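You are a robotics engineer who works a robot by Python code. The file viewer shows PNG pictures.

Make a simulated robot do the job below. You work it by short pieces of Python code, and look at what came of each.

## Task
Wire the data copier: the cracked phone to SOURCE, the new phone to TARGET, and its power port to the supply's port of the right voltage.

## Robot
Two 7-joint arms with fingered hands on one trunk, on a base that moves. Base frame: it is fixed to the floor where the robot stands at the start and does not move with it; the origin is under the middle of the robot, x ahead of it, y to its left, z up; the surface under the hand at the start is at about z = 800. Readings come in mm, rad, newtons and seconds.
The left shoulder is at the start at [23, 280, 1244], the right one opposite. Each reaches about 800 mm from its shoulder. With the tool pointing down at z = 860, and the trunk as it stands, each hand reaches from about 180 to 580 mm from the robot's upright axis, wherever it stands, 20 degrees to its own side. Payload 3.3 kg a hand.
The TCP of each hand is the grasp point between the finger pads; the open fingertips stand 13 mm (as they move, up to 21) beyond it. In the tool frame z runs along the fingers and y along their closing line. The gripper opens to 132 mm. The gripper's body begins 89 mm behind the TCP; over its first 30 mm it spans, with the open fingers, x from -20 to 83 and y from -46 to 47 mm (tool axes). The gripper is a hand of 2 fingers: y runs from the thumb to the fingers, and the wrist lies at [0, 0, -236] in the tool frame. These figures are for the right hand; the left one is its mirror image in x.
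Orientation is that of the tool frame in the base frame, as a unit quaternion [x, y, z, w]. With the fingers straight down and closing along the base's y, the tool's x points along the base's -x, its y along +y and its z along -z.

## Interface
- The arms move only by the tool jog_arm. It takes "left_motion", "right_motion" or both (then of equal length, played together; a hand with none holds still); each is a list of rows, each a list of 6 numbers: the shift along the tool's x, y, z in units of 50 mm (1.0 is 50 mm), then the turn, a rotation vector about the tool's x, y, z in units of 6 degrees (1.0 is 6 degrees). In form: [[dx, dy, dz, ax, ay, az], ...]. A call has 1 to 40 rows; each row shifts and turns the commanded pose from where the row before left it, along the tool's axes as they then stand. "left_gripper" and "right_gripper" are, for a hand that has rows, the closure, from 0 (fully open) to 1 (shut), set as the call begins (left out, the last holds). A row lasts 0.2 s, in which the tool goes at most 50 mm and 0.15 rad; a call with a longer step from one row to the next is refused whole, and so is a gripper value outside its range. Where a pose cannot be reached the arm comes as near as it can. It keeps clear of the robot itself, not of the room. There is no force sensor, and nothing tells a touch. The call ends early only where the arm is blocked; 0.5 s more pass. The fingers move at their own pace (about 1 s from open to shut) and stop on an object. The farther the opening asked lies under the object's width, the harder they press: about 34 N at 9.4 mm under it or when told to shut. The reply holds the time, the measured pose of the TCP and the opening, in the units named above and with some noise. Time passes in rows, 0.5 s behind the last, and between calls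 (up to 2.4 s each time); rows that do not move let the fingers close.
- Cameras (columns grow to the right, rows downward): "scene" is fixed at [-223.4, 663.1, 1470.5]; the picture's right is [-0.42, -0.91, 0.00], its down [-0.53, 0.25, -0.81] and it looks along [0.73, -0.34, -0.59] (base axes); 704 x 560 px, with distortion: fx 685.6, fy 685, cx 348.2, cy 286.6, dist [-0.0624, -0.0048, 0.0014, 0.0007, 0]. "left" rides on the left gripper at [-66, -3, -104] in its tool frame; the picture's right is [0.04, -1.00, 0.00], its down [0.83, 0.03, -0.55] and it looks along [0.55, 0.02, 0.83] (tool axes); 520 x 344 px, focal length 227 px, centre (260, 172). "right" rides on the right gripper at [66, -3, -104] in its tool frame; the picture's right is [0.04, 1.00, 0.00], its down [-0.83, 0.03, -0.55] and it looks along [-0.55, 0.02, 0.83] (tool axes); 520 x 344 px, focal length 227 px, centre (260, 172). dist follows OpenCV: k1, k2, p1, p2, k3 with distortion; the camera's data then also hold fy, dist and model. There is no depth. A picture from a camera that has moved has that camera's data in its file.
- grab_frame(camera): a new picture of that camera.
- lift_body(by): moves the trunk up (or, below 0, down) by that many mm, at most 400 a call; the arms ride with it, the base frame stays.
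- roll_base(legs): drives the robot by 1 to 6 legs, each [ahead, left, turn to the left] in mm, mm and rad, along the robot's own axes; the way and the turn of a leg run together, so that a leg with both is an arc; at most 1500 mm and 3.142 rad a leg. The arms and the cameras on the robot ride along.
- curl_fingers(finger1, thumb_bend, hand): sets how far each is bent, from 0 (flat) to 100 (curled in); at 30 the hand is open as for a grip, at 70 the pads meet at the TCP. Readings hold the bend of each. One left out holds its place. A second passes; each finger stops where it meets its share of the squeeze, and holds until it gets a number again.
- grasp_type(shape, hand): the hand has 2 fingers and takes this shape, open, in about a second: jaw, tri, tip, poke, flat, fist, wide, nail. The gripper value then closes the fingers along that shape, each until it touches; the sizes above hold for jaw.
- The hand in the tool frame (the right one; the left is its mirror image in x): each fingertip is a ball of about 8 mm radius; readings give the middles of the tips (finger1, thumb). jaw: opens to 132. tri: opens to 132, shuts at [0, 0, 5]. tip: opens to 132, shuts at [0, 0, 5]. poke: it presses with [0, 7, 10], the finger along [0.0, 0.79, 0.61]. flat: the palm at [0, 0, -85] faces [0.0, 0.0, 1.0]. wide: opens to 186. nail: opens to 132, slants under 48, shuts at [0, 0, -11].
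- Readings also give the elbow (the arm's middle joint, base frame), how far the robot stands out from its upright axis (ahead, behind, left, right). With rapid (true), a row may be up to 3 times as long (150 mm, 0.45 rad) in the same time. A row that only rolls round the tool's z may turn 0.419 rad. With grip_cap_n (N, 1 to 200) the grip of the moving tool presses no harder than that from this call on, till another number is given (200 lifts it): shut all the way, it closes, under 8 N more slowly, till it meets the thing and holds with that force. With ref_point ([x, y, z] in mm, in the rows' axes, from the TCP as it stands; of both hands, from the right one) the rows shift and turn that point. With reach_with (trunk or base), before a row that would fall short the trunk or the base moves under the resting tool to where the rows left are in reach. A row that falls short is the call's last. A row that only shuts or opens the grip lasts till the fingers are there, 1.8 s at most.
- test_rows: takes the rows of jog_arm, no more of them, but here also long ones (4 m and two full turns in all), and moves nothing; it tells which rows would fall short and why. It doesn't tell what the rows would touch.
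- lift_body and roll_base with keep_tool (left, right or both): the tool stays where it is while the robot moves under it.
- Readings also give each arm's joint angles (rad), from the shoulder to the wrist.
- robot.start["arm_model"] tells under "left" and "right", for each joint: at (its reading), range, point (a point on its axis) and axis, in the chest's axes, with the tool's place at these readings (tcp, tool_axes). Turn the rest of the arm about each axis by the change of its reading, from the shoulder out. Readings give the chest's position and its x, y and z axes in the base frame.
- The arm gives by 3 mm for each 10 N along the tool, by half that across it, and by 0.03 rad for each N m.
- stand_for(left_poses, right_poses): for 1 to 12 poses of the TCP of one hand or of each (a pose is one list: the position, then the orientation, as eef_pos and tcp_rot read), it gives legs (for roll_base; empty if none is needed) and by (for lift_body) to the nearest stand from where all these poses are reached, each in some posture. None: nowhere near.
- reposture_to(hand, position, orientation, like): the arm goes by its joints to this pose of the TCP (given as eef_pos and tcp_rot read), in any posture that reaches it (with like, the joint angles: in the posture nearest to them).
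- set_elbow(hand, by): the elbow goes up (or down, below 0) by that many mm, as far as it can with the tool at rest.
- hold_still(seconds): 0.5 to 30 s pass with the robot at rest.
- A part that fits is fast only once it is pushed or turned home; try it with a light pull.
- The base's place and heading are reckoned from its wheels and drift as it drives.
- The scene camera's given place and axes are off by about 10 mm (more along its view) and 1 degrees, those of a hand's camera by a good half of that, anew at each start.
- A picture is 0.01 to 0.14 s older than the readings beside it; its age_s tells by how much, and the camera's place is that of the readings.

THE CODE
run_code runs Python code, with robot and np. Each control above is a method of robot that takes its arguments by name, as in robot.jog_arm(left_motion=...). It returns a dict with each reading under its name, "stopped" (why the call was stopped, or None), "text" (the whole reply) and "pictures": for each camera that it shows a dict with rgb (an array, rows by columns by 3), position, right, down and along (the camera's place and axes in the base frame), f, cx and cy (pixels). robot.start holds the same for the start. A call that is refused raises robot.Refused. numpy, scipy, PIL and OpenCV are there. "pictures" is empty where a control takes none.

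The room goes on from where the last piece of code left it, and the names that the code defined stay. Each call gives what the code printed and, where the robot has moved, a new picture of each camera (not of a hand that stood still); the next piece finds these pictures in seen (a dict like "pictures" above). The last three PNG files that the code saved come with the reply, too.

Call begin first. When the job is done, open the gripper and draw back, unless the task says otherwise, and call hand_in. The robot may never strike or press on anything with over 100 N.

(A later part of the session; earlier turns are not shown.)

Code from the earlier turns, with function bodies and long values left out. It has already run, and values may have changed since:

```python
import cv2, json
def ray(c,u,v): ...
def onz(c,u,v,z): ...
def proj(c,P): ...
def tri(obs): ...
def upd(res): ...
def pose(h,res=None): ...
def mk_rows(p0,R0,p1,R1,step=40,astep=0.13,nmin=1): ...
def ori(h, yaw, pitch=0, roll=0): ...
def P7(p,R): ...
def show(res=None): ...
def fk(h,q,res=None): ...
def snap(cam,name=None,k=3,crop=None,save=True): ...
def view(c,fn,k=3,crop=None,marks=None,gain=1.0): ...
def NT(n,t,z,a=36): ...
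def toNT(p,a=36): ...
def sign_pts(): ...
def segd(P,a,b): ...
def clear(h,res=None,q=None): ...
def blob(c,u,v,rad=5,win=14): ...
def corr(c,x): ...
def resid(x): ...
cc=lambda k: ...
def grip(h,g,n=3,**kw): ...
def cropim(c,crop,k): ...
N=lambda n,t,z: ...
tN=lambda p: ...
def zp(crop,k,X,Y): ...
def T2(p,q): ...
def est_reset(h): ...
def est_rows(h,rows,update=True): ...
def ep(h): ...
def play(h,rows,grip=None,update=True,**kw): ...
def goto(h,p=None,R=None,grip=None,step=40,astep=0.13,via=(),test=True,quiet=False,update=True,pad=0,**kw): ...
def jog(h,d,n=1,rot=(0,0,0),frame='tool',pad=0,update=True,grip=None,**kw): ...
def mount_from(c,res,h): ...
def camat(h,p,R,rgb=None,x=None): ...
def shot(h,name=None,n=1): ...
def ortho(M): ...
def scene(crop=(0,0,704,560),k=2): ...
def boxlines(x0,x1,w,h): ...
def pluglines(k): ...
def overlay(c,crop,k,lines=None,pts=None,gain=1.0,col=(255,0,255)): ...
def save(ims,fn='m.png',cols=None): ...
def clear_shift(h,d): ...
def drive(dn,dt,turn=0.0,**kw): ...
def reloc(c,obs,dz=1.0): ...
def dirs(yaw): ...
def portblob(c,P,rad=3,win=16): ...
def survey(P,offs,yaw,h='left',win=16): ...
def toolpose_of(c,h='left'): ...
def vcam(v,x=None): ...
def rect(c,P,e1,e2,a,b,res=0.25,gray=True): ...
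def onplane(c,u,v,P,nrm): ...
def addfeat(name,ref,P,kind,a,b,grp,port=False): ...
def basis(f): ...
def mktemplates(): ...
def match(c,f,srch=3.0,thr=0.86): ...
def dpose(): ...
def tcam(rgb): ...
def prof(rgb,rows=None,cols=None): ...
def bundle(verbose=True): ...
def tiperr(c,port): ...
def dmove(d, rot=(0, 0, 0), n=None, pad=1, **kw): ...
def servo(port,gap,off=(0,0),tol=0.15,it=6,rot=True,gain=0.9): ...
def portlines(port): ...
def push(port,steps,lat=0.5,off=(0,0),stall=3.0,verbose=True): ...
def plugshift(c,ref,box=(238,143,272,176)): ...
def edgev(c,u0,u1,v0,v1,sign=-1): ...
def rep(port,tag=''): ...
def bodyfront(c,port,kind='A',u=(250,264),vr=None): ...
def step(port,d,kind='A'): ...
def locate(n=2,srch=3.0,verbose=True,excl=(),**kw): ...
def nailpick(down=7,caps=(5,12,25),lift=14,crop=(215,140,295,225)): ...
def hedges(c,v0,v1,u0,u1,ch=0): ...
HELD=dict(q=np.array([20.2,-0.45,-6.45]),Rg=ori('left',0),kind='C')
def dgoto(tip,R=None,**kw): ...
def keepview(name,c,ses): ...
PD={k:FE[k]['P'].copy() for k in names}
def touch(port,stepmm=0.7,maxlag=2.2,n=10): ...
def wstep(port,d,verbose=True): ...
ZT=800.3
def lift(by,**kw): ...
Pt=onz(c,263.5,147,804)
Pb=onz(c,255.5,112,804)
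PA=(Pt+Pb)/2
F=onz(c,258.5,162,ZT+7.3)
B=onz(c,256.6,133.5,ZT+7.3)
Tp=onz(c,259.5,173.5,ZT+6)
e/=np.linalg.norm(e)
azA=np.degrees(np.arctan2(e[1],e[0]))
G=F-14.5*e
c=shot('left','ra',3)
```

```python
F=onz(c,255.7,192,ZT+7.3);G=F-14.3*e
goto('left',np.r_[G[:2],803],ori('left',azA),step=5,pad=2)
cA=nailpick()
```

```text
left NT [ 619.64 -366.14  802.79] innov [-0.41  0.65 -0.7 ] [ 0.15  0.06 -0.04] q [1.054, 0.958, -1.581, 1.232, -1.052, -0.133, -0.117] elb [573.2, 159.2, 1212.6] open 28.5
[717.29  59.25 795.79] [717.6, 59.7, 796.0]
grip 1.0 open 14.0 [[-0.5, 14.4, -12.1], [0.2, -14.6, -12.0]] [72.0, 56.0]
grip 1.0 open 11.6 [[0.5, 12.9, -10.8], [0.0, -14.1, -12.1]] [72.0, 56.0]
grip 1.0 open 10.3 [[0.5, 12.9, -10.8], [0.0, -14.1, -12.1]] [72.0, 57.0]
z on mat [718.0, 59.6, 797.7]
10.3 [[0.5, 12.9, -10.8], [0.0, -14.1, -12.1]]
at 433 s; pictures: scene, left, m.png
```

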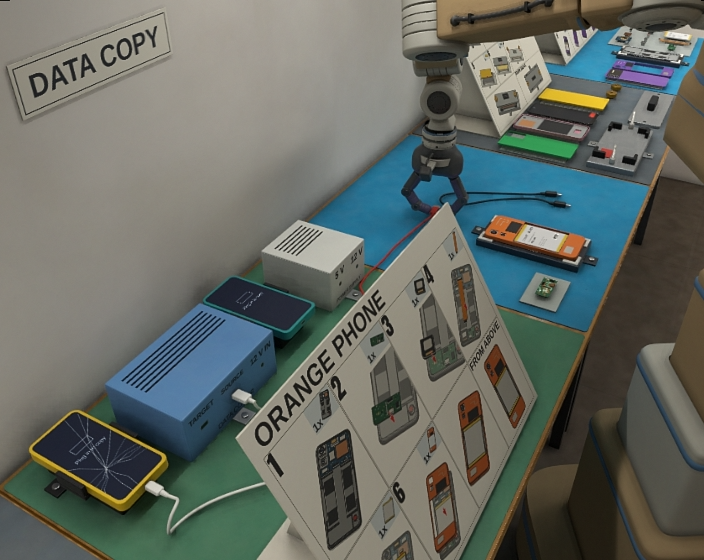

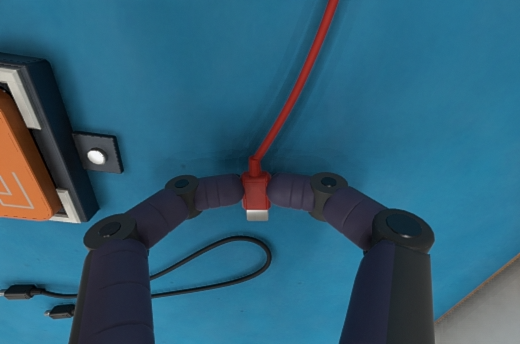

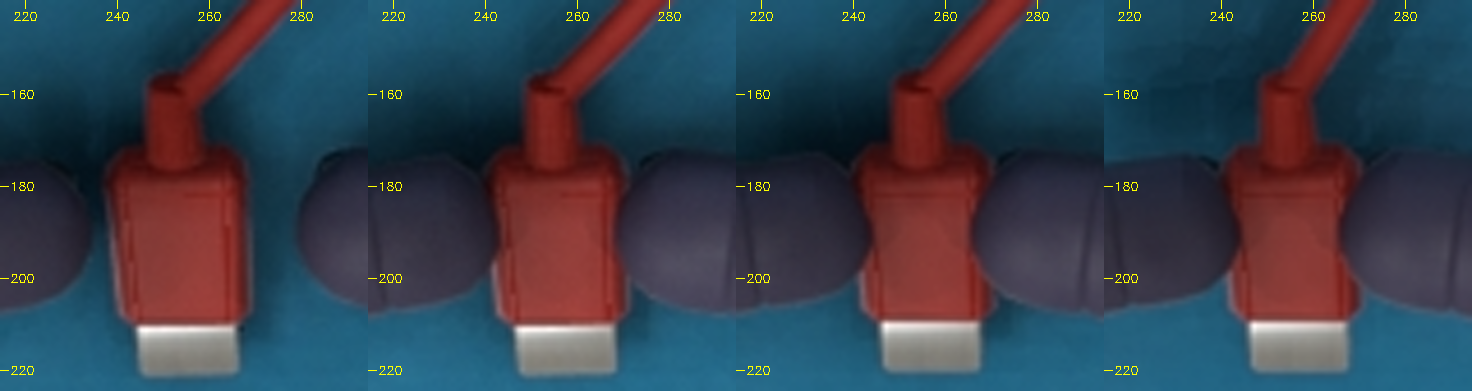

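```python
q=onz(tcam(None),257.3,220.3,-7.2-1.45);q[2]=-7.2;print(q)
print({k:v for k,v in HELD.items() if k!='ref'})
HELD=dict(q=q,Rg=ori('left',0),kind='A',ref=cA,box=(246,154,262,180))
goto('left',N(620,-330,900),ori('left',20),via=[(N(620,-362,860),ori('left',azA))],step=20,astep=0.1)
goto('left',N(620,-140,920),ori('left',50),step=20,astep=0.1)
c=shot('left');view(c,'a.png',2);print(clear('left'))
```

```text
[24.9  -0.61 -7.2 ]
{'q': array([20.2 , -0.45, -6.45]), 'Rg': Rotation.from_matrix(array([[ 1.,  0.,  0.],
                            [ 0., -1.,  0.],
                            [ 0.,  0., -1.]])), 'kind': 'C', 'box': (246, 152, 262, 178), 'cmd': 8.219999999999999}
left NT [ 619.52 -329.37  900.21] innov [-1.1   0.35  0.3 ] [-0.3  -0.29  0.15] q [1.105, 1.213, -1.365, 1.595, -1.326, -0.168, 1.103] elb [545.4, 216.2, 1259.3] open 10.3
left NT [ 619.51 -140.03  919.62] innov [-0.51 -0.41 -0.5 ] [0.06 0.15 0.31] q [0.906, 1.799, -1.449, 1.869, -1.018, -0.016, 1.36] elb [422.5, 299.7, 1332.0] open 10.2
{'upper': 183, 'fore': 180, 'wrist': 174, 'hand': 155, 'cam': 152}
at 439 s; pictures: scene, left, a.png
```

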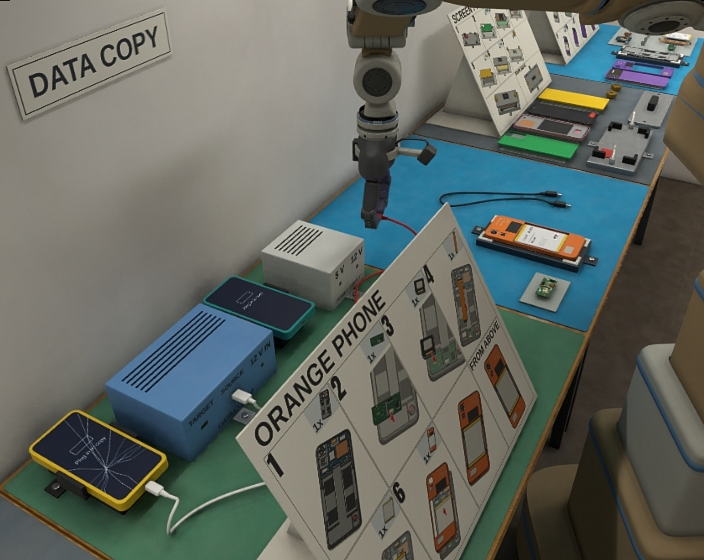

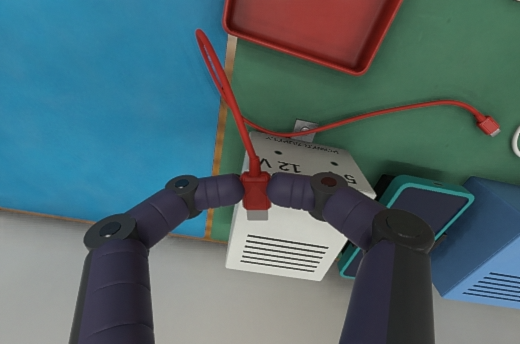

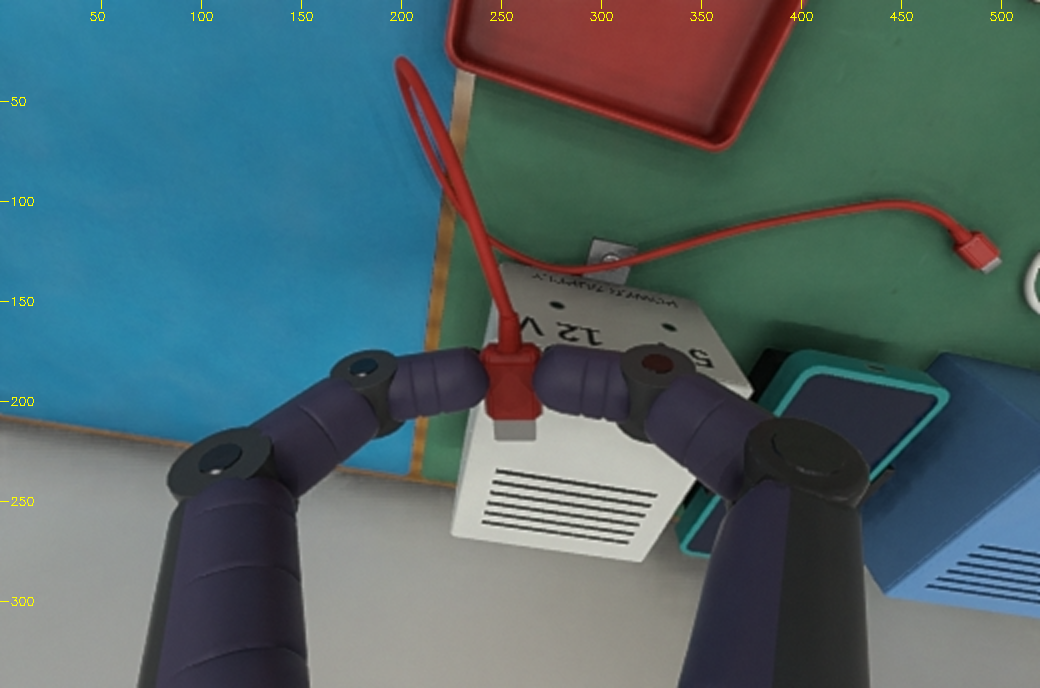

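```python
goto('left',N(612,-135,920),ori('left',42),step=20,astep=0.1)
drive(0,190)
c1=shot('left')
drive(0,200)
c2=shot('left')
save([overlay(c1,(0,0,520,344),1.9),overlay(c2,(0,0,520,344),1.9)],'a.png',1)
```

```text
left NT [ 612.07 -134.76  919.74] innov [-0.19  0.53 -0.6 ] [-0.07 -0.15 -0.06] q [0.981, 1.826, -1.534, 1.901, -1.005, -0.035, 1.208] elb [412.9, 298.8, 1334.4] open 10.2
base [  30.55 -106.54] -23.262086482311425 left [609.63  57.   919.7 ] {'upper': 183, 'fore': 156, 'wrist': 126, 'hand': 100, 'cam': 65}
base [31.24 90.85] -23.548565379876834 left [610.68 260.27 919.6 ] {'upper': 181, 'fore': 159, 'wrist': 129, 'hand': 105, 'cam': 70}
at 444 s; pictures: scene, right, left, a.png
```

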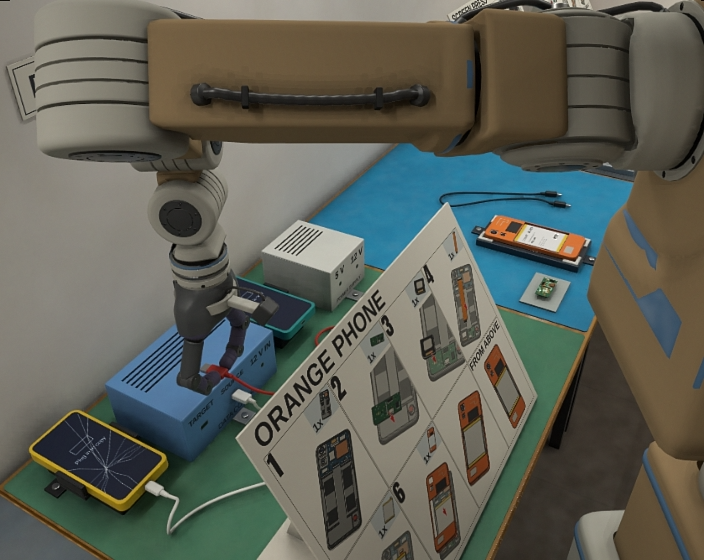

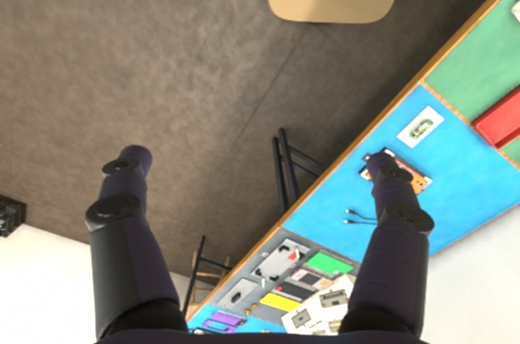

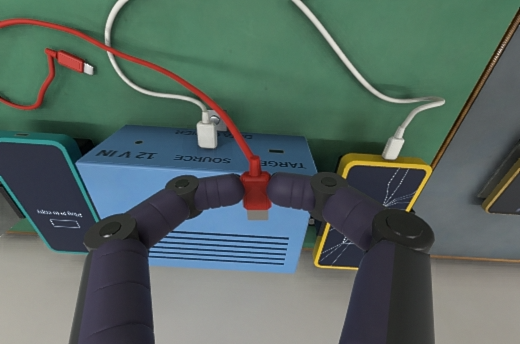

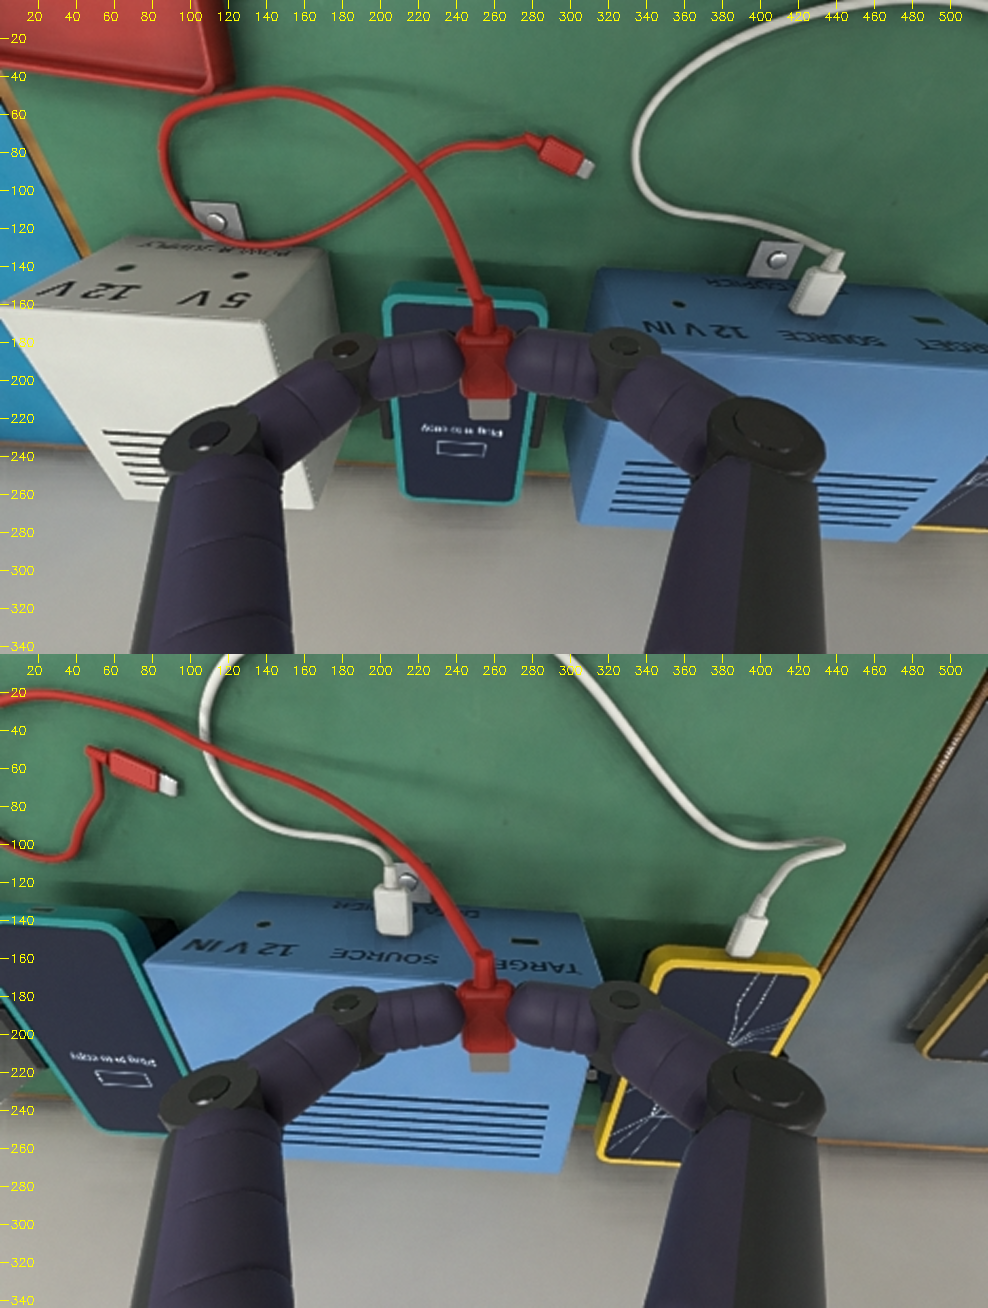

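```python
goto('left',N(598,272,875),ori('left',35.3),step=15,astep=0.1,pad=1)
c=locate(3,srch=6.5)
print(PD['tgt'],tiperr(c,'tgt'),plugshift(c,cA,HELD['box']),clear('left'))
save([overlay(c,(120,90,400,260),3.6,pts=[PD['tgt'],PD['src'],PD['pin']])],'a.png',1)
```

```text
left NT [598.5  272.59 875.11] innov [0.13 1.45 0.2 ] [-0.11 -0.03  0.08] q [0.899, 1.773, -1.679, 1.861, -0.785, -0.079, 1.072] elb [194.3, 619.7, 1325.6] open 10.1
loc 6 rms 0.06 corr [ 1.48  1.7   0.67 -0.17 -0.02 -0.16] sd [0.08 0.14 0.1 ]
[647.64 271.82 840.62] [-13.39  -5.26  42.25] (array([ 0.67, -1.  ]), 0.44) {'upper': 175, 'fore': 122, 'wrist': 102, 'hand': 94, 'cam': 82}
at 445 s; pictures: scene, left, a.png
```

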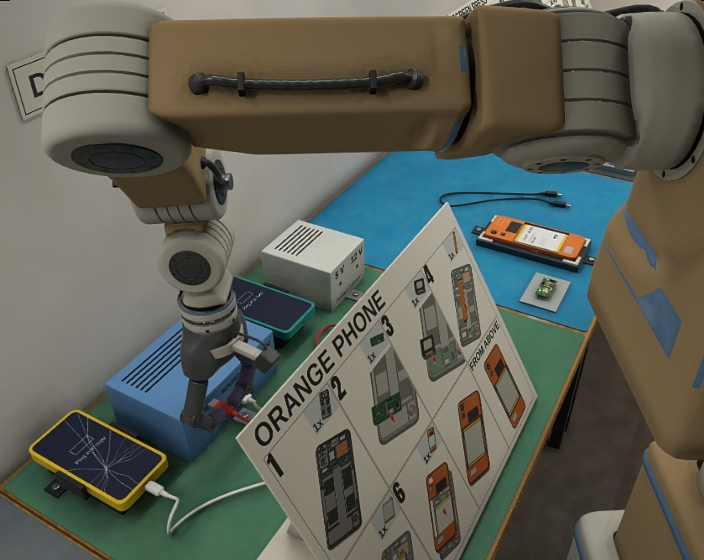

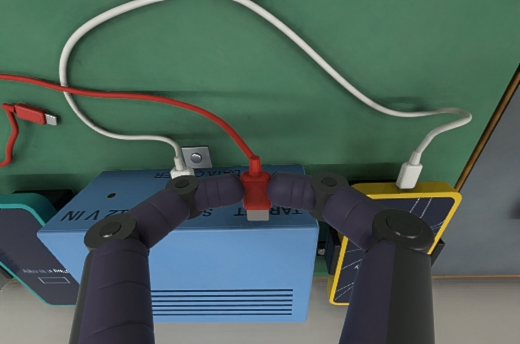

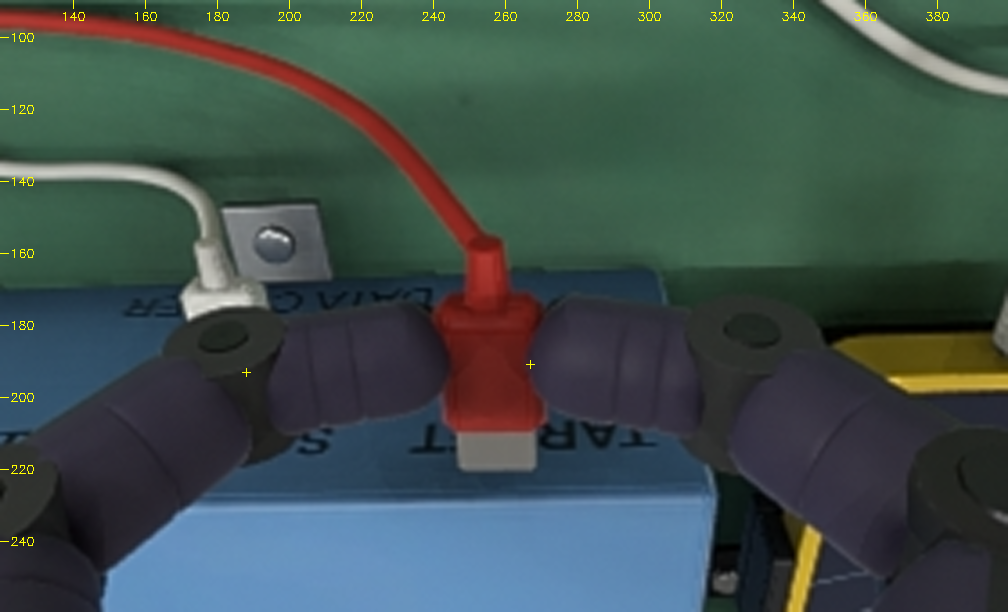

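```python
def plugshift(c,ref,box=(238,143,272,176)):
    x0,y0,x1,y1=box;K=6;ch=HELD.get('ch','min')
    def f(a):
        a=a.astype(np.float32)
        return a.min(2) if ch=='min' else ((a[...,0]-a[...,1])/(a.sum(2)+30)*255).clip(0) if ch=='red' else a.mean(2)
    g=lambda im,m:cv2.resize(cv2.GaussianBlur(f(im[y0-m:y1+m,x0-m:x1+m]),(0,0),0.5),None,fx=K,fy=K,interpolation=cv2.INTER_CUBIC)
    M=cv2.matchTemplate(g(c['rgb'],10),g(ref['rgb'],0),cv2.TM_CCOEFF_NORMED);j,i=np.unravel_index(M.argmax(),M.shape)
    return np.array([i/K-10,j/K-10]),round(float(M.max()),2)
HELD['ch']='red';HELD['box']=(238,162,272,214)
print(plugshift(c,cA,HELD['box']))
dgoto(PD['tgt']+[-18,0,0],via=[],step=12,pad=1)
c=locate(3);print(tiperr(c,'tgt'),plugshift(c,cA,HELD['box']),[f if isinstance(f,str) else f[0] for f in c['feats']])
save([overlay(c,(150,130,370,290),4.6,lines=portlines('tgt'),gain=1.3)],'a.png',1)
```

```text
(array([0.33, 0.  ]), 0.97)
left NT [593.96 277.93 833.52] innov [0.41 1.22 1.27] [-0.04 -0.05 -0.33] q [0.831, 1.667, -1.777, 1.766, -0.627, -0.093, 1.079] elb [217.4, 615.5, 1305.4] open 10.1
loc 9 rms 0.06 corr [-0.72 -0.32 -0.7   0.12 -0.04 -0.23] sd [0.07 0.04 0.12]
[-18.31  -0.19  -0.18] (array([0.5 , 0.33]), 0.97) ['TA', 'RG', 'ET', 'SO', '12', 'V', 'tgt', 'pin', 'yelcl']
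at 447 s; pictures: scene, left, a.png
```

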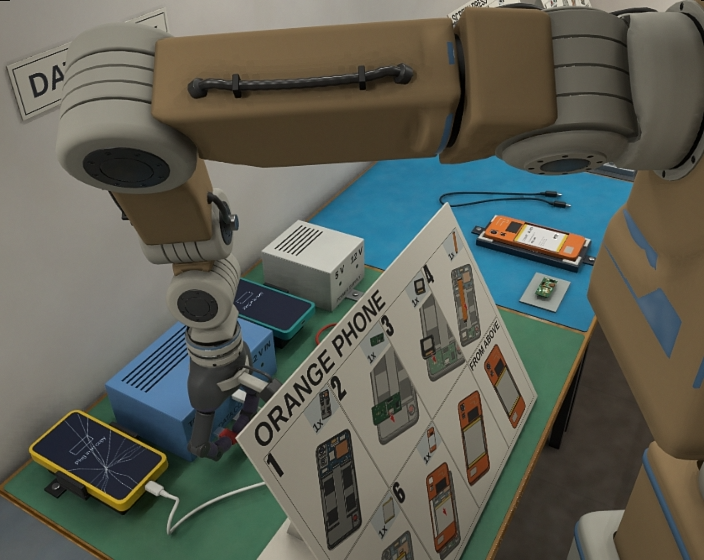

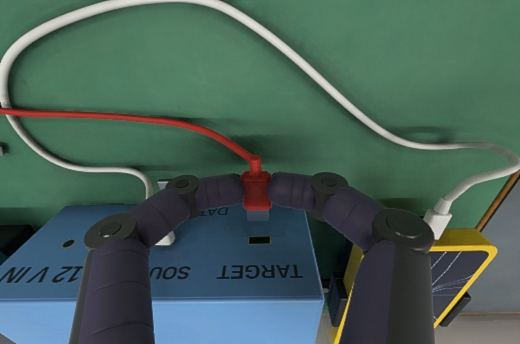

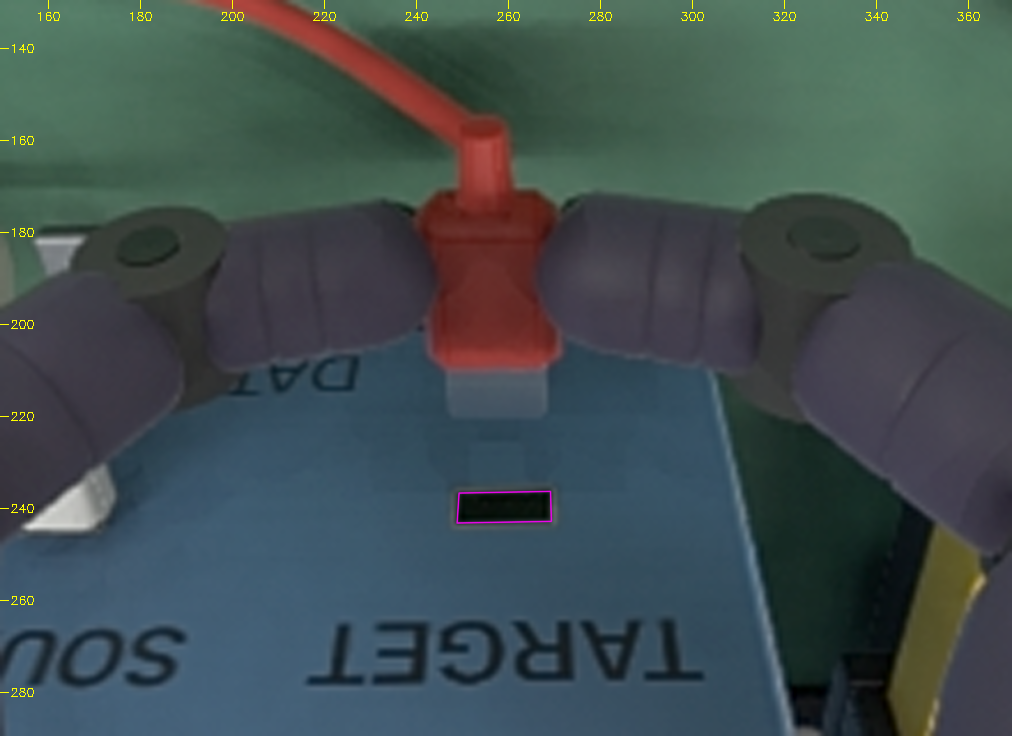

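```python
im=c['rgb'].astype(float)
print(np.round(im[213:218,243:273].mean((0,2)),0))
print(np.round(im[216:225,251:265].mean((1,2)),0))
im=cA['rgb'].astype(float)
print(np.round(im[213:218,243:273,0].mean(0),0))
print(np.round(im[216:225,251:265,0].mean(1),0))
dgoto(PD['tgt']+[-6,0,0],step=6,pad=1)
c=servo('tgt',3.0)
save([overlay(c,(215,150,300,250),9,lines=portlines('tgt'),gain=1.3)],'a.png',1)
```

```text
[46. 47. 46. 47. 63. 64. 63. 63. 63. 63. 63. 63. 63. 64. 64. 64. 64. 64. 64. 64. 63. 64. 65. 65. 66. 69. 46. 45. 45. 46.]
[62. 61. 60. 59. 57. 47. 46. 46. 44.]
[ 32.  34.  42.  79. 139. 145. 143. 143. 143. 141. 139. 138. 138. 140. 140. 139. 140. 138. 137. 137. 135. 133. 135. 134. 119.  75.  44.  36.  35.  35.]
[131. 126. 124. 118.  99.  54.  37.  35.  35.]
left NT [606.09 278.12 833.78] innov [-0.33 -0.59  0.45] [ 0.04  0.1  -0.09] q [0.838, 1.656, -1.759, 1.716, -0.649, -0.056, 1.066] elb [220.7, 613.8, 1306.0] open 10.1
  tip [-1.99  0.13 -0.06] rot [-0.07  0.05 -0.07] n 7
  tip [-2.62  0.02  0.42] rot [-0.09  0.05 -0.12] n 7
  tip [-2.79  0.05 -0.2 ] rot [-0.1   0.06 -0.14] n 8
  tip [-2.87  0.07 -0.21] rot [-0.08 -0.04 -0.14] n 8
  tip [-3.86 -0.41  0.09] rot [-0.09 -0.1  -0.13] n 8
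  tip [-2.82  0.33 -0.48] rot [-0.1  -0.09 -0.14] n 8
at 451 s; pictures: scene, left, a.png
```

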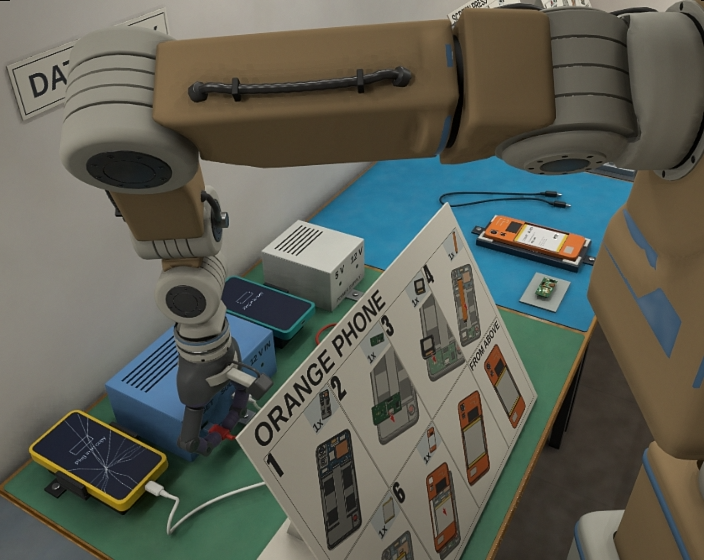

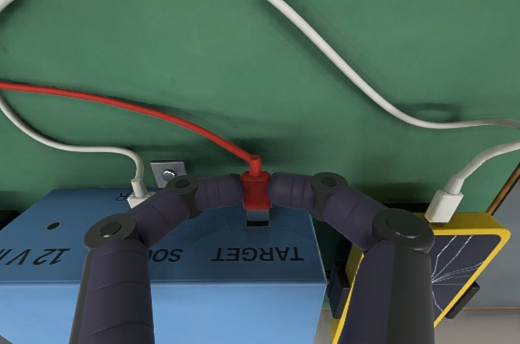

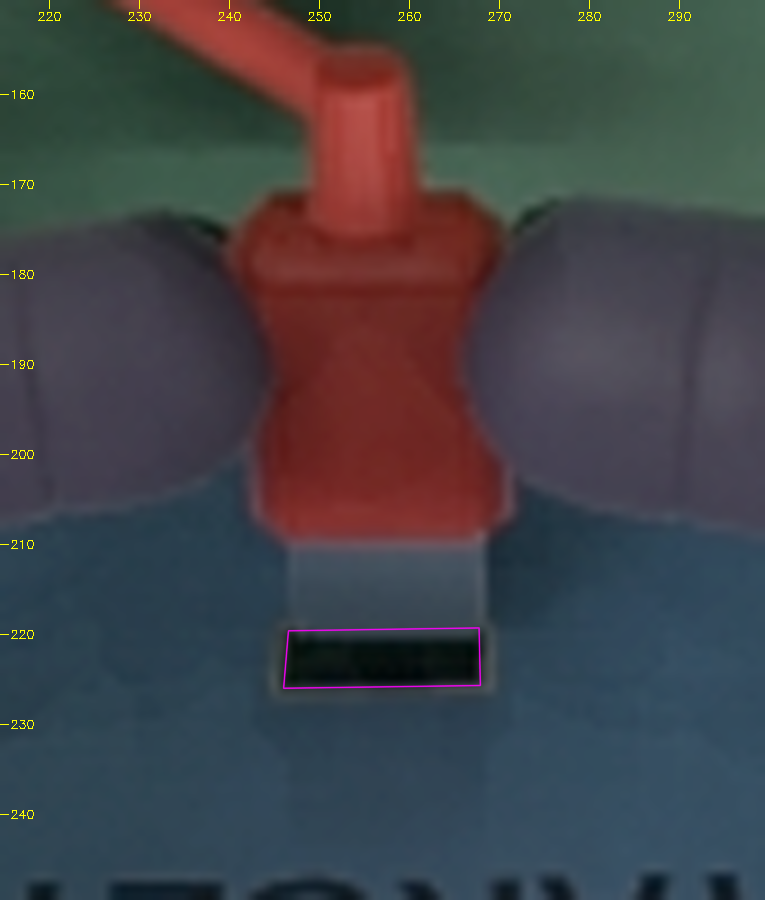

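```python
q=onz(tcam(None),257.5,220.35,-7.2-1.45);q[2]=-7.2;HELD['q']=q;print(q)
T=push('tgt',[0.6,0.7,0.8,0.8,1,1,1,1.2,1.2,1.2],lat=0.5,stall=3.0)
save([overlay(c_,(225,150,290,245),6,gain=1.3) for c_ in (T[max(0,len(T)-6)],T[-3],T[-1])],'a.png',3)
```

```text
[24.94 -0.72 -7.2 ]
cmd 0.6 tip [-2.79  0.45 -0.1 ] lag 0.7 rot [ 0.09 -0.03  0.14] n 7 open 9.8
cmd 1.3 tip [-1.64  0.26  0.23] lag 0.2 rot [ 0.1  -0.04  0.14] n 7 open 9.8
cmd 2.1 tip [-0.58 -0.12 -0.29] lag -0.0 rot [ 0.1  -0.06  0.14] n 7 open 9.8
cmd 2.9 tip [-0.42 -0.18 -0.16] lag 0.6 rot [ 0.1  -0.05  0.13] n 7 open 9.8
cmd 3.9 tip [ 0.3   0.33 -0.01] lag 0.9 rot [ 0.09 -0.06  0.14] n 7 open 9.8
cmd 4.9 tip [1.02 0.37 0.02] lag 1.1 rot [ 0.13 -0.04  0.15] n 7 open 9.8
cmd 5.9 tip [1.78 0.27 0.05] lag 1.4 rot [ 0.11 -0.05  0.16] n 7 open 9.8
cmd 7.1 tip [2.43 0.19 0.05] lag 1.9 rot [ 0.09 -0.04  0.12] n 7 open 9.8
cmd 8.3 tip [2.6  0.15 0.03] lag 3.0 rot [ 0.08 -0.02  0.12] n 7 open 9.8
cmd 9.5 tip [ 3.24 -0.04  0.11] lag 3.5 rot [0.08 0.02 0.1 ] n 6 open 9.7
at 456 s; pictures: scene, left, a.png
```

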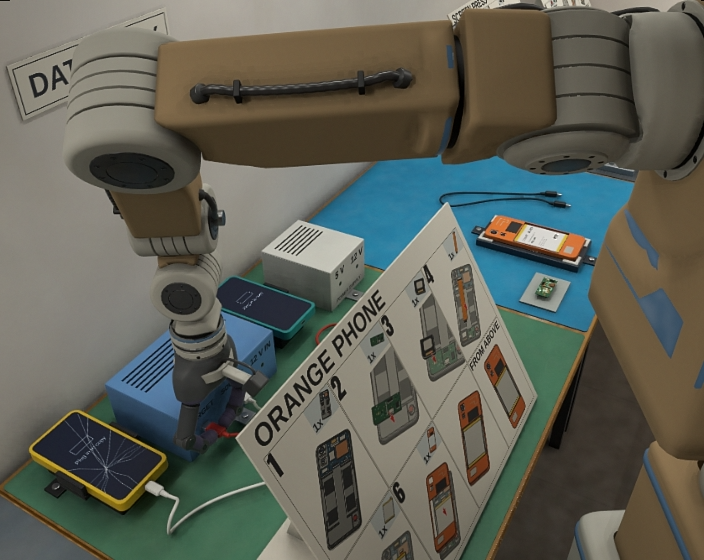

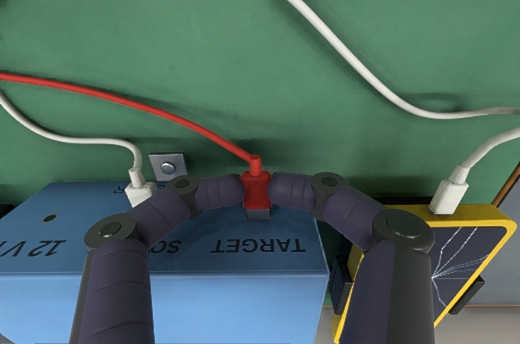

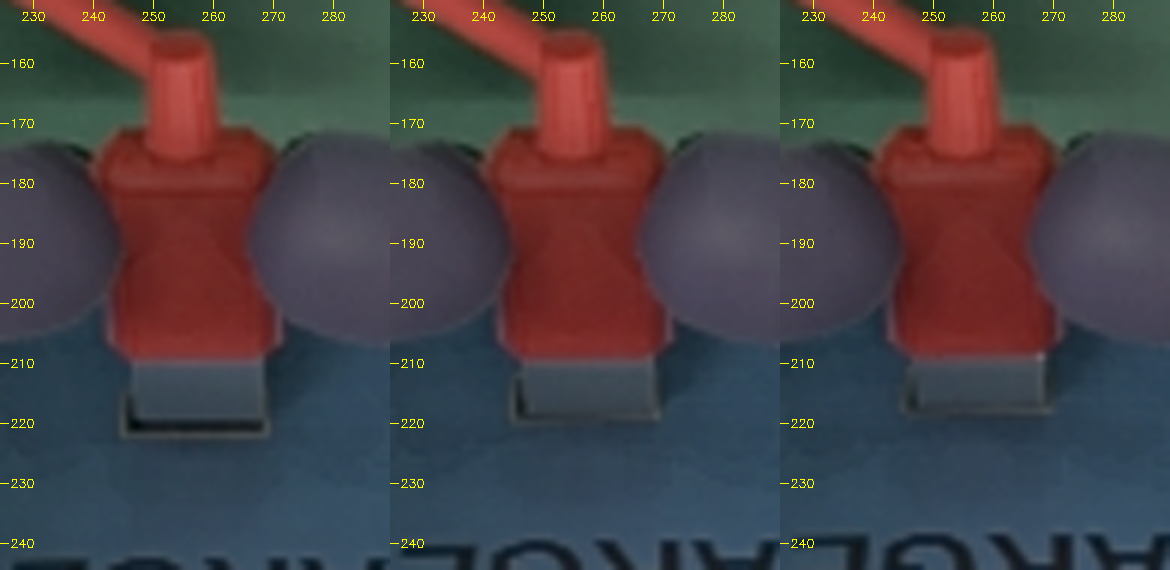

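```python
HELD['cmd']=6.74;cs=[]
for d in ([1,0,0],[1,0,0.4],[1,0,-0.8],[1,0.4,0.4],[1,-0.8,0],[1,0.4,0.5],[1,0,-1.0],[1,0,0.5]):
    c=wstep('tgt',d)
    if c['lag']>7 or c['depth']>8.8:break
save([overlay(c_,(225,150,290,245),6,gain=1.3) for c_ in (cs[0],cs[len(cs)//2],cs[-1])],'a.png',3)
```

```text
[1, 0, 0] tip [ 4.28 -0.06  0.4 ] slip px [ 0.5  -0.67] 0.95 depth 3.86 lag 3.5 open 9.7 5
[1, 0, 0.4] tip [ 4.65 -0.08  0.69] slip px [ 0.5  -0.83] 0.95 depth 4.13 lag 4.1 open 9.7 5
[1, 0, -0.8] tip [ 4.98 -0.13  0.8 ] slip px [ 0.5  -1.17] 0.95 depth 4.25 lag 4.8 open 9.7 5
[1, 0.4, 0.4] tip [ 5.36 -0.04  1.16] slip px [ 0.5 -1.5] 0.95 depth 4.42 lag 5.4 open 9.7 5
[1, -0.8, 0] tip [ 5.76 -0.17  1.06] slip px [ 0.5  -1.67] 0.94 depth 4.72 lag 6.0 open 9.8 5
[1, 0.4, 0.5] tip [ 6.27 -0.17  1.45] slip px [ 0.5  -2.17] 0.94 depth 4.91 lag 6.5 open 9.8 5
[1, 0, -1.0] tip [ 6.66 -0.18  0.98] slip px [ 0.5  -2.33] 0.94 depth 5.21 lag 7.1 open 9.9 5
at 460 s; pictures: scene, left, a.png
```

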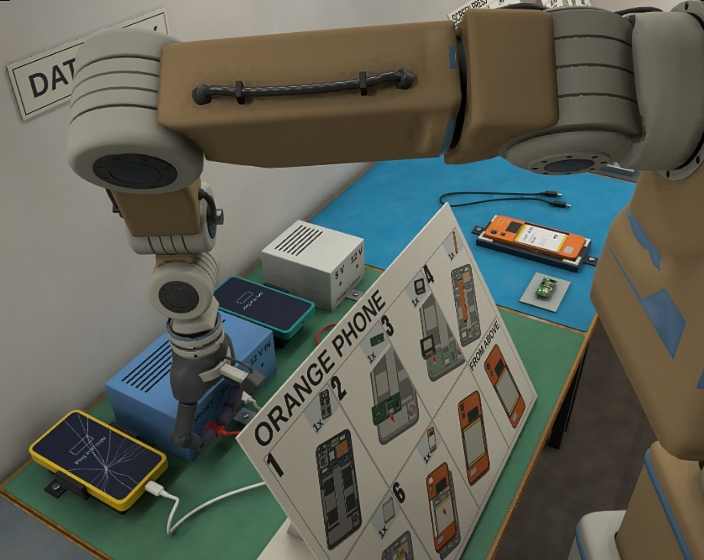

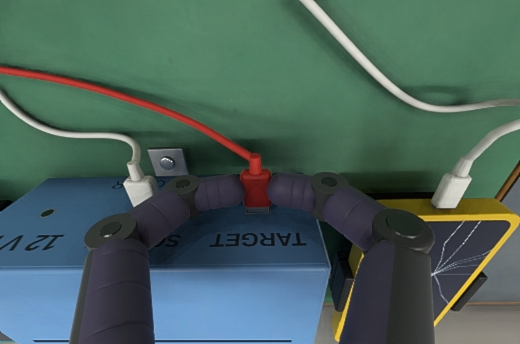

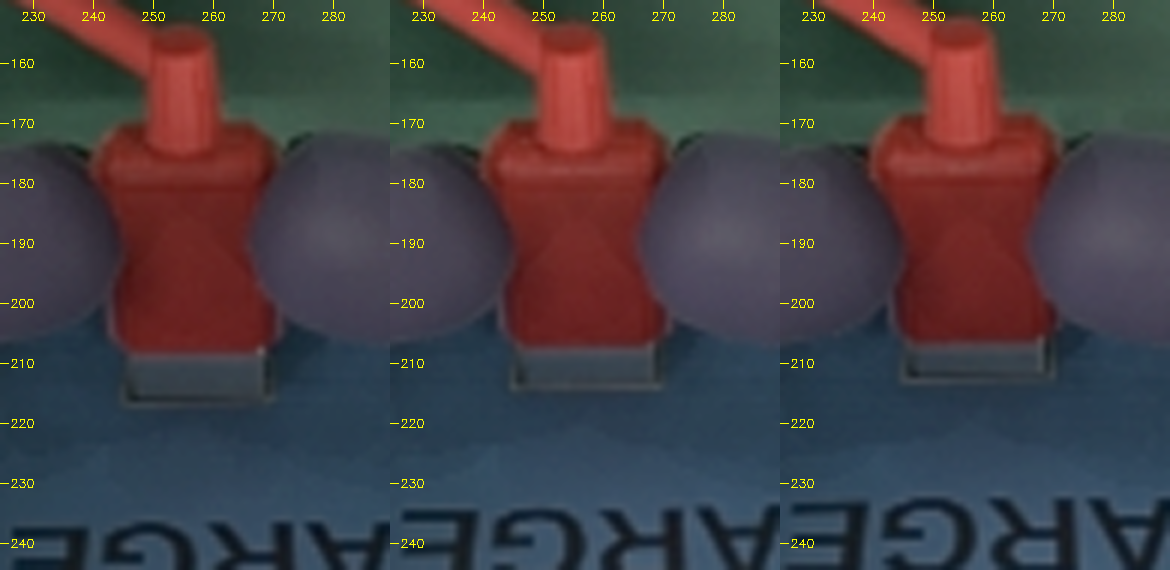

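```python
for d in ([0,0,-0.8],[0.3,0,-0.7],[0.8,0,-0.4],[0.8,0.4,-0.3],[0.8,-0.6,0],[0.8,0.3,-0.3]):
    c=wstep('tgt',d)
    if c['lag']>8.3 or c['depth']>8.8:break
save([overlay(c_,(225,150,290,245),6,gain=1.3) for c_ in (cs[-4],cs[-2],cs[-1])],'a.png',3)
print(bodyfront(c,'tgt','A'))
```

```text
[0, 0, -0.8] tip [ 8.69 -0.16  0.57] slip px [ 0.5  -2.17] 0.94 depth 7.33 lag 5.1 open 10.4 4
[0.3, 0, -0.7] tip [ 9.69 -0.08  0.24] slip px [ 0.5 -2. ] 0.93 depth 8.44 lag 4.3 open 10.4 5
[0.8, 0, -0.4] tip [ 9.94 -0.05 -0.25] slip px [ 0.17 -1.5 ] 0.92 depth 9.00 lag 4.9 open 10.5 4
0.0691395088565514
at 461 s; pictures: scene, a.png
```

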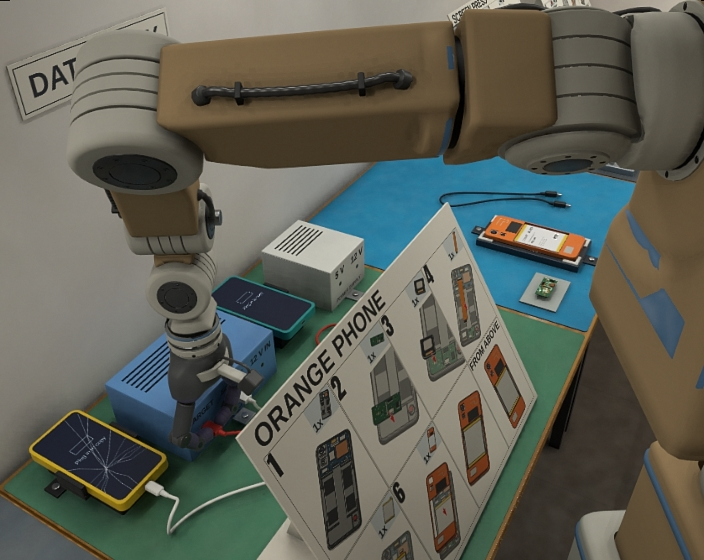

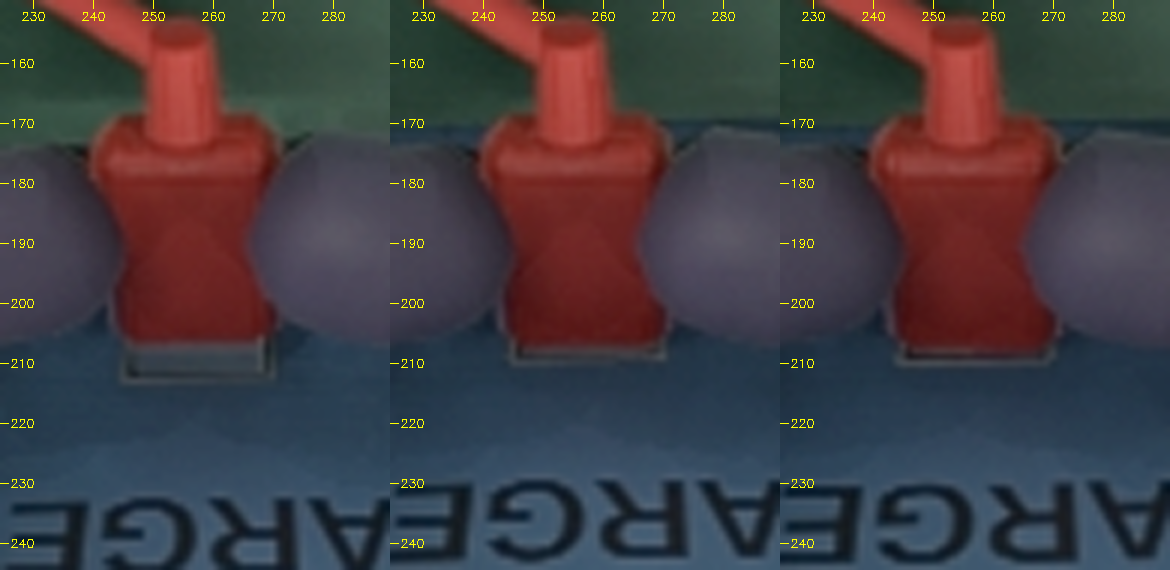

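```python
for d in ([1,0,0.2],[1,0,0],[0.8,0,-0.2]):
    c=wstep('tgt',d)
    if c['lag']>7.6:break
i0=len(cs)-1
for d in ([-2.5,0,0],[-2.5,0,0.3],[-2,0,0.3],[-1.5,0,0.2],[-1.2,0,0]):
    c=wstep('tgt',d)
save([overlay(c_,(225,150,290,245),6,gain=1.3) for c_ in (cs[i0],cs[-3],cs[-1])],'a.png',3)
```

```text
[1, 0, 0.2] tip [10.87 -0.06 -1.14] slip px [ 0.17 -1.17] 0.91 depth 10.14 lag 5.0 open 10.5 5
[1, 0, 0] tip [10.96 -0.16 -1.06] slip px [ 0.17 -1.33] 0.91 depth 10.13 lag 5.9 open 10.5 6
[0.8, 0, -0.2] tip [11.1  -0.15 -1.5 ] slip px [ 0.17 -1.17] 0.9 depth 10.37 lag 6.5 open 10.5 5
[-2.5, 0, 0] tip [10.91 -0.17 -1.25] slip px [ 0.17 -1.17] 0.91 depth 10.18 lag 4.2 open 10.5 4
[-2.5, 0, 0.3] tip [10.51 -0.11 -1.16] slip px [ 0.17 -0.83] 0.92 depth 9.99 lag 2.1 open 10.5 3
[-2, 0, 0.3] tip [10.41 -0.08 -1.2 ] slip px [ 0.17 -0.5 ] 0.92 depth 10.10 lag 0.2 open 10.5 6
[-1.5, 0, 0.2] tip [ 9.71  0.03 -0.95] slip px [0.17 0.  ] 0.92 depth 9.71 lag -0.6 open 10.6 5
[-1.2, 0, 0] tip [ 9.3  -0.   -1.01] slip px [0.33 0.5 ] 0.92 depth 9.61 lag -1.4 open 10.5 5
at 465 s; pictures: scene, a.png
```

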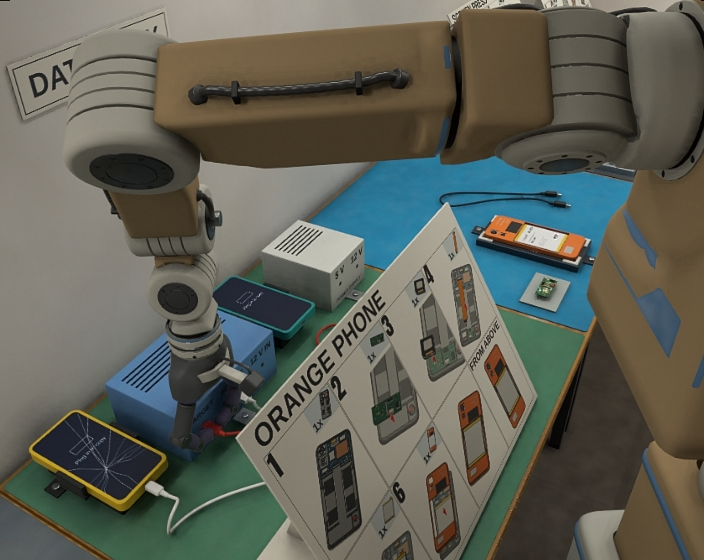

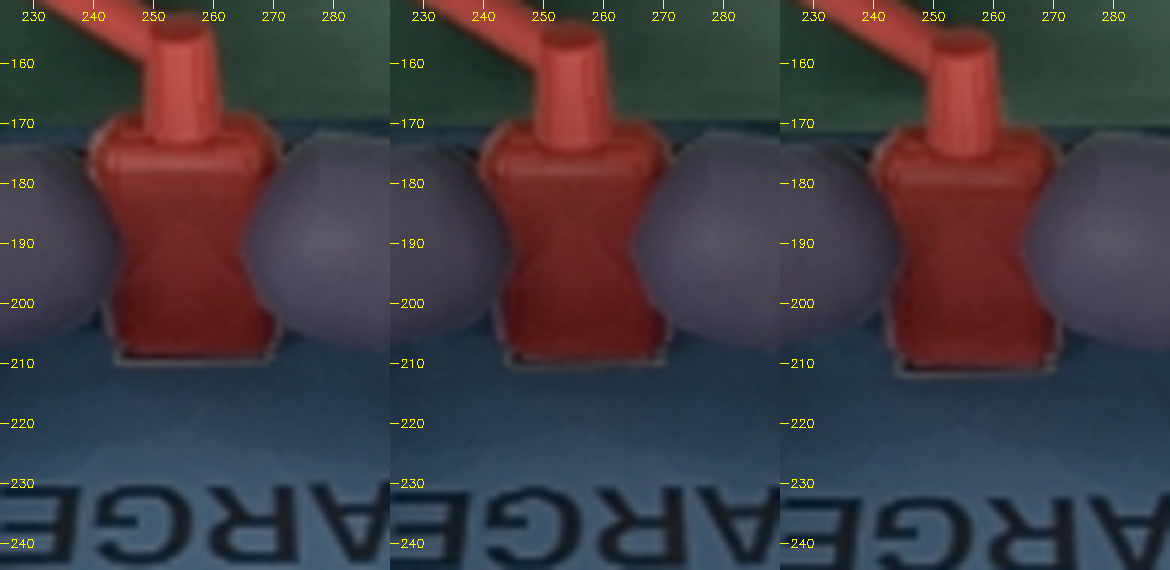

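```python
c=wstep('tgt',[1.4,0,0.3]);c=wstep('tgt',[1.0,0,0.2])
grip('left',0.83,4)
jog('left',[-6,0,-25],3,update=False,pad=1);est_reset('left')
jog('left',[-22,0,8],3,pad=1)
c=locate(3,excl=('tgt','src'))
print('bodyfront',bodyfront(c,'tgt','A'),bodyfront(c,'src','A'))
save([overlay(c,(130,150,330,270),5,gain=1.3)],'a.png',1)
```

```text
[1.4, 0, 0.3] tip [ 9.36  0.09 -0.81] slip px [0.17 0.33] 0.92 depth 9.57 lag -0.0 open 10.3 5
[1.0, 0, 0.2] tip [ 9.43  0.07 -0.78] slip px [0.   0.17] 0.92 depth 9.53 lag 0.9 open 10.2 5
grip 0.83 open 23.2 [[-0.3, 19.3, -11.2], [0.4, -19.3, -12.3]] [69.0, 53.0]
loc 8 rms 0.06 corr [ 1.38  1.17  0.3  -0.22 -0.04 -0.12] sd [0.05 0.05 0.12]
bodyfront -1.8236752409708288 -0.8479737069640123
at 470 s; pictures: scene, left, a.png
```

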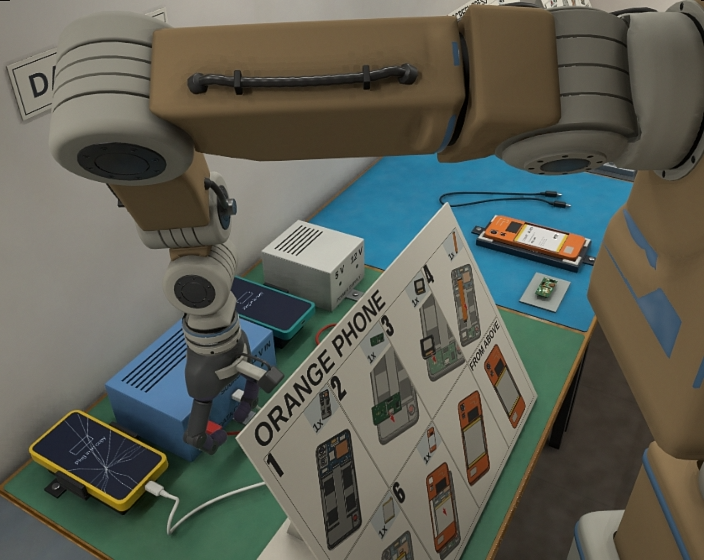

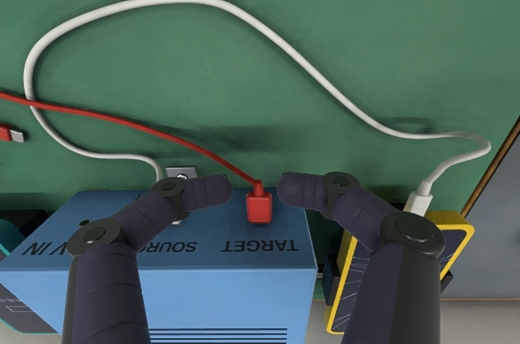

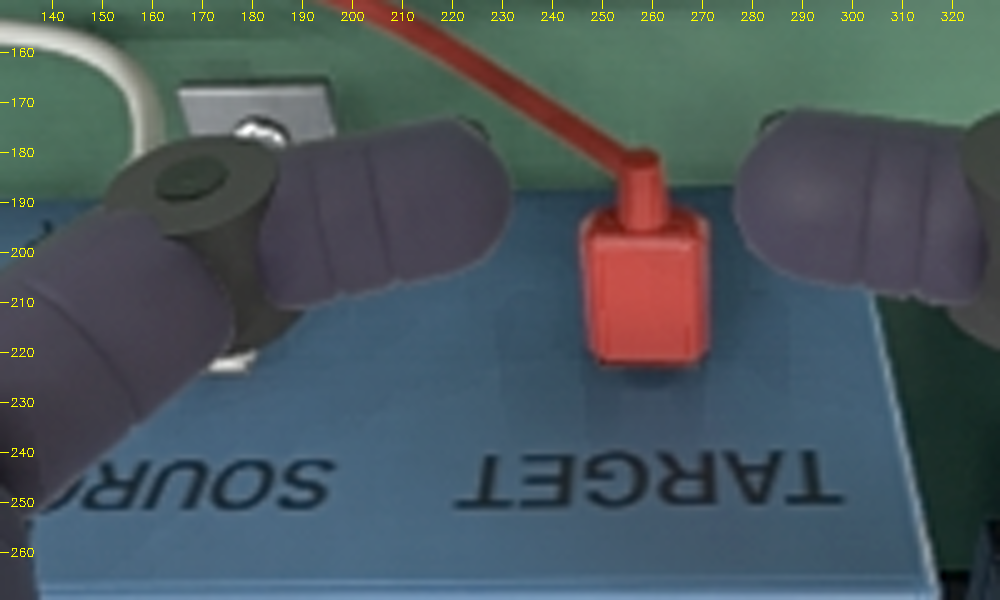

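```python
goto('left',N(608,272,895),ori('left',35.3),step=20)
goto('left',N(680,246,893),ori('left',35.3),step=20,pad=1)
c=shot('left',n=4)
cd=c
save([overlay(c,(190,40,320,130),8,gain=1.3)],'a.png',1)
```

```text
left NT [607.79 272.13 895.08] innov [-0.63 -0.03  0.2 ] [-0.22 -0.07  0.08] q [0.92, 1.81, -1.6, 1.866, -0.88, -0.038, 1.065] elb [189.7, 620.2, 1329.5] open 23.2
left NT [679.99 246.   892.87] innov [-0.02 -0.01 -0.3 ] [-0.14  0.07  0.08] q [0.944, 1.613, -1.466, 1.478, -1.044, 0.072, 0.913] elb [231.9, 605.8, 1297.4] open 23.2
at 472 s; pictures: scene, left, a.png
```

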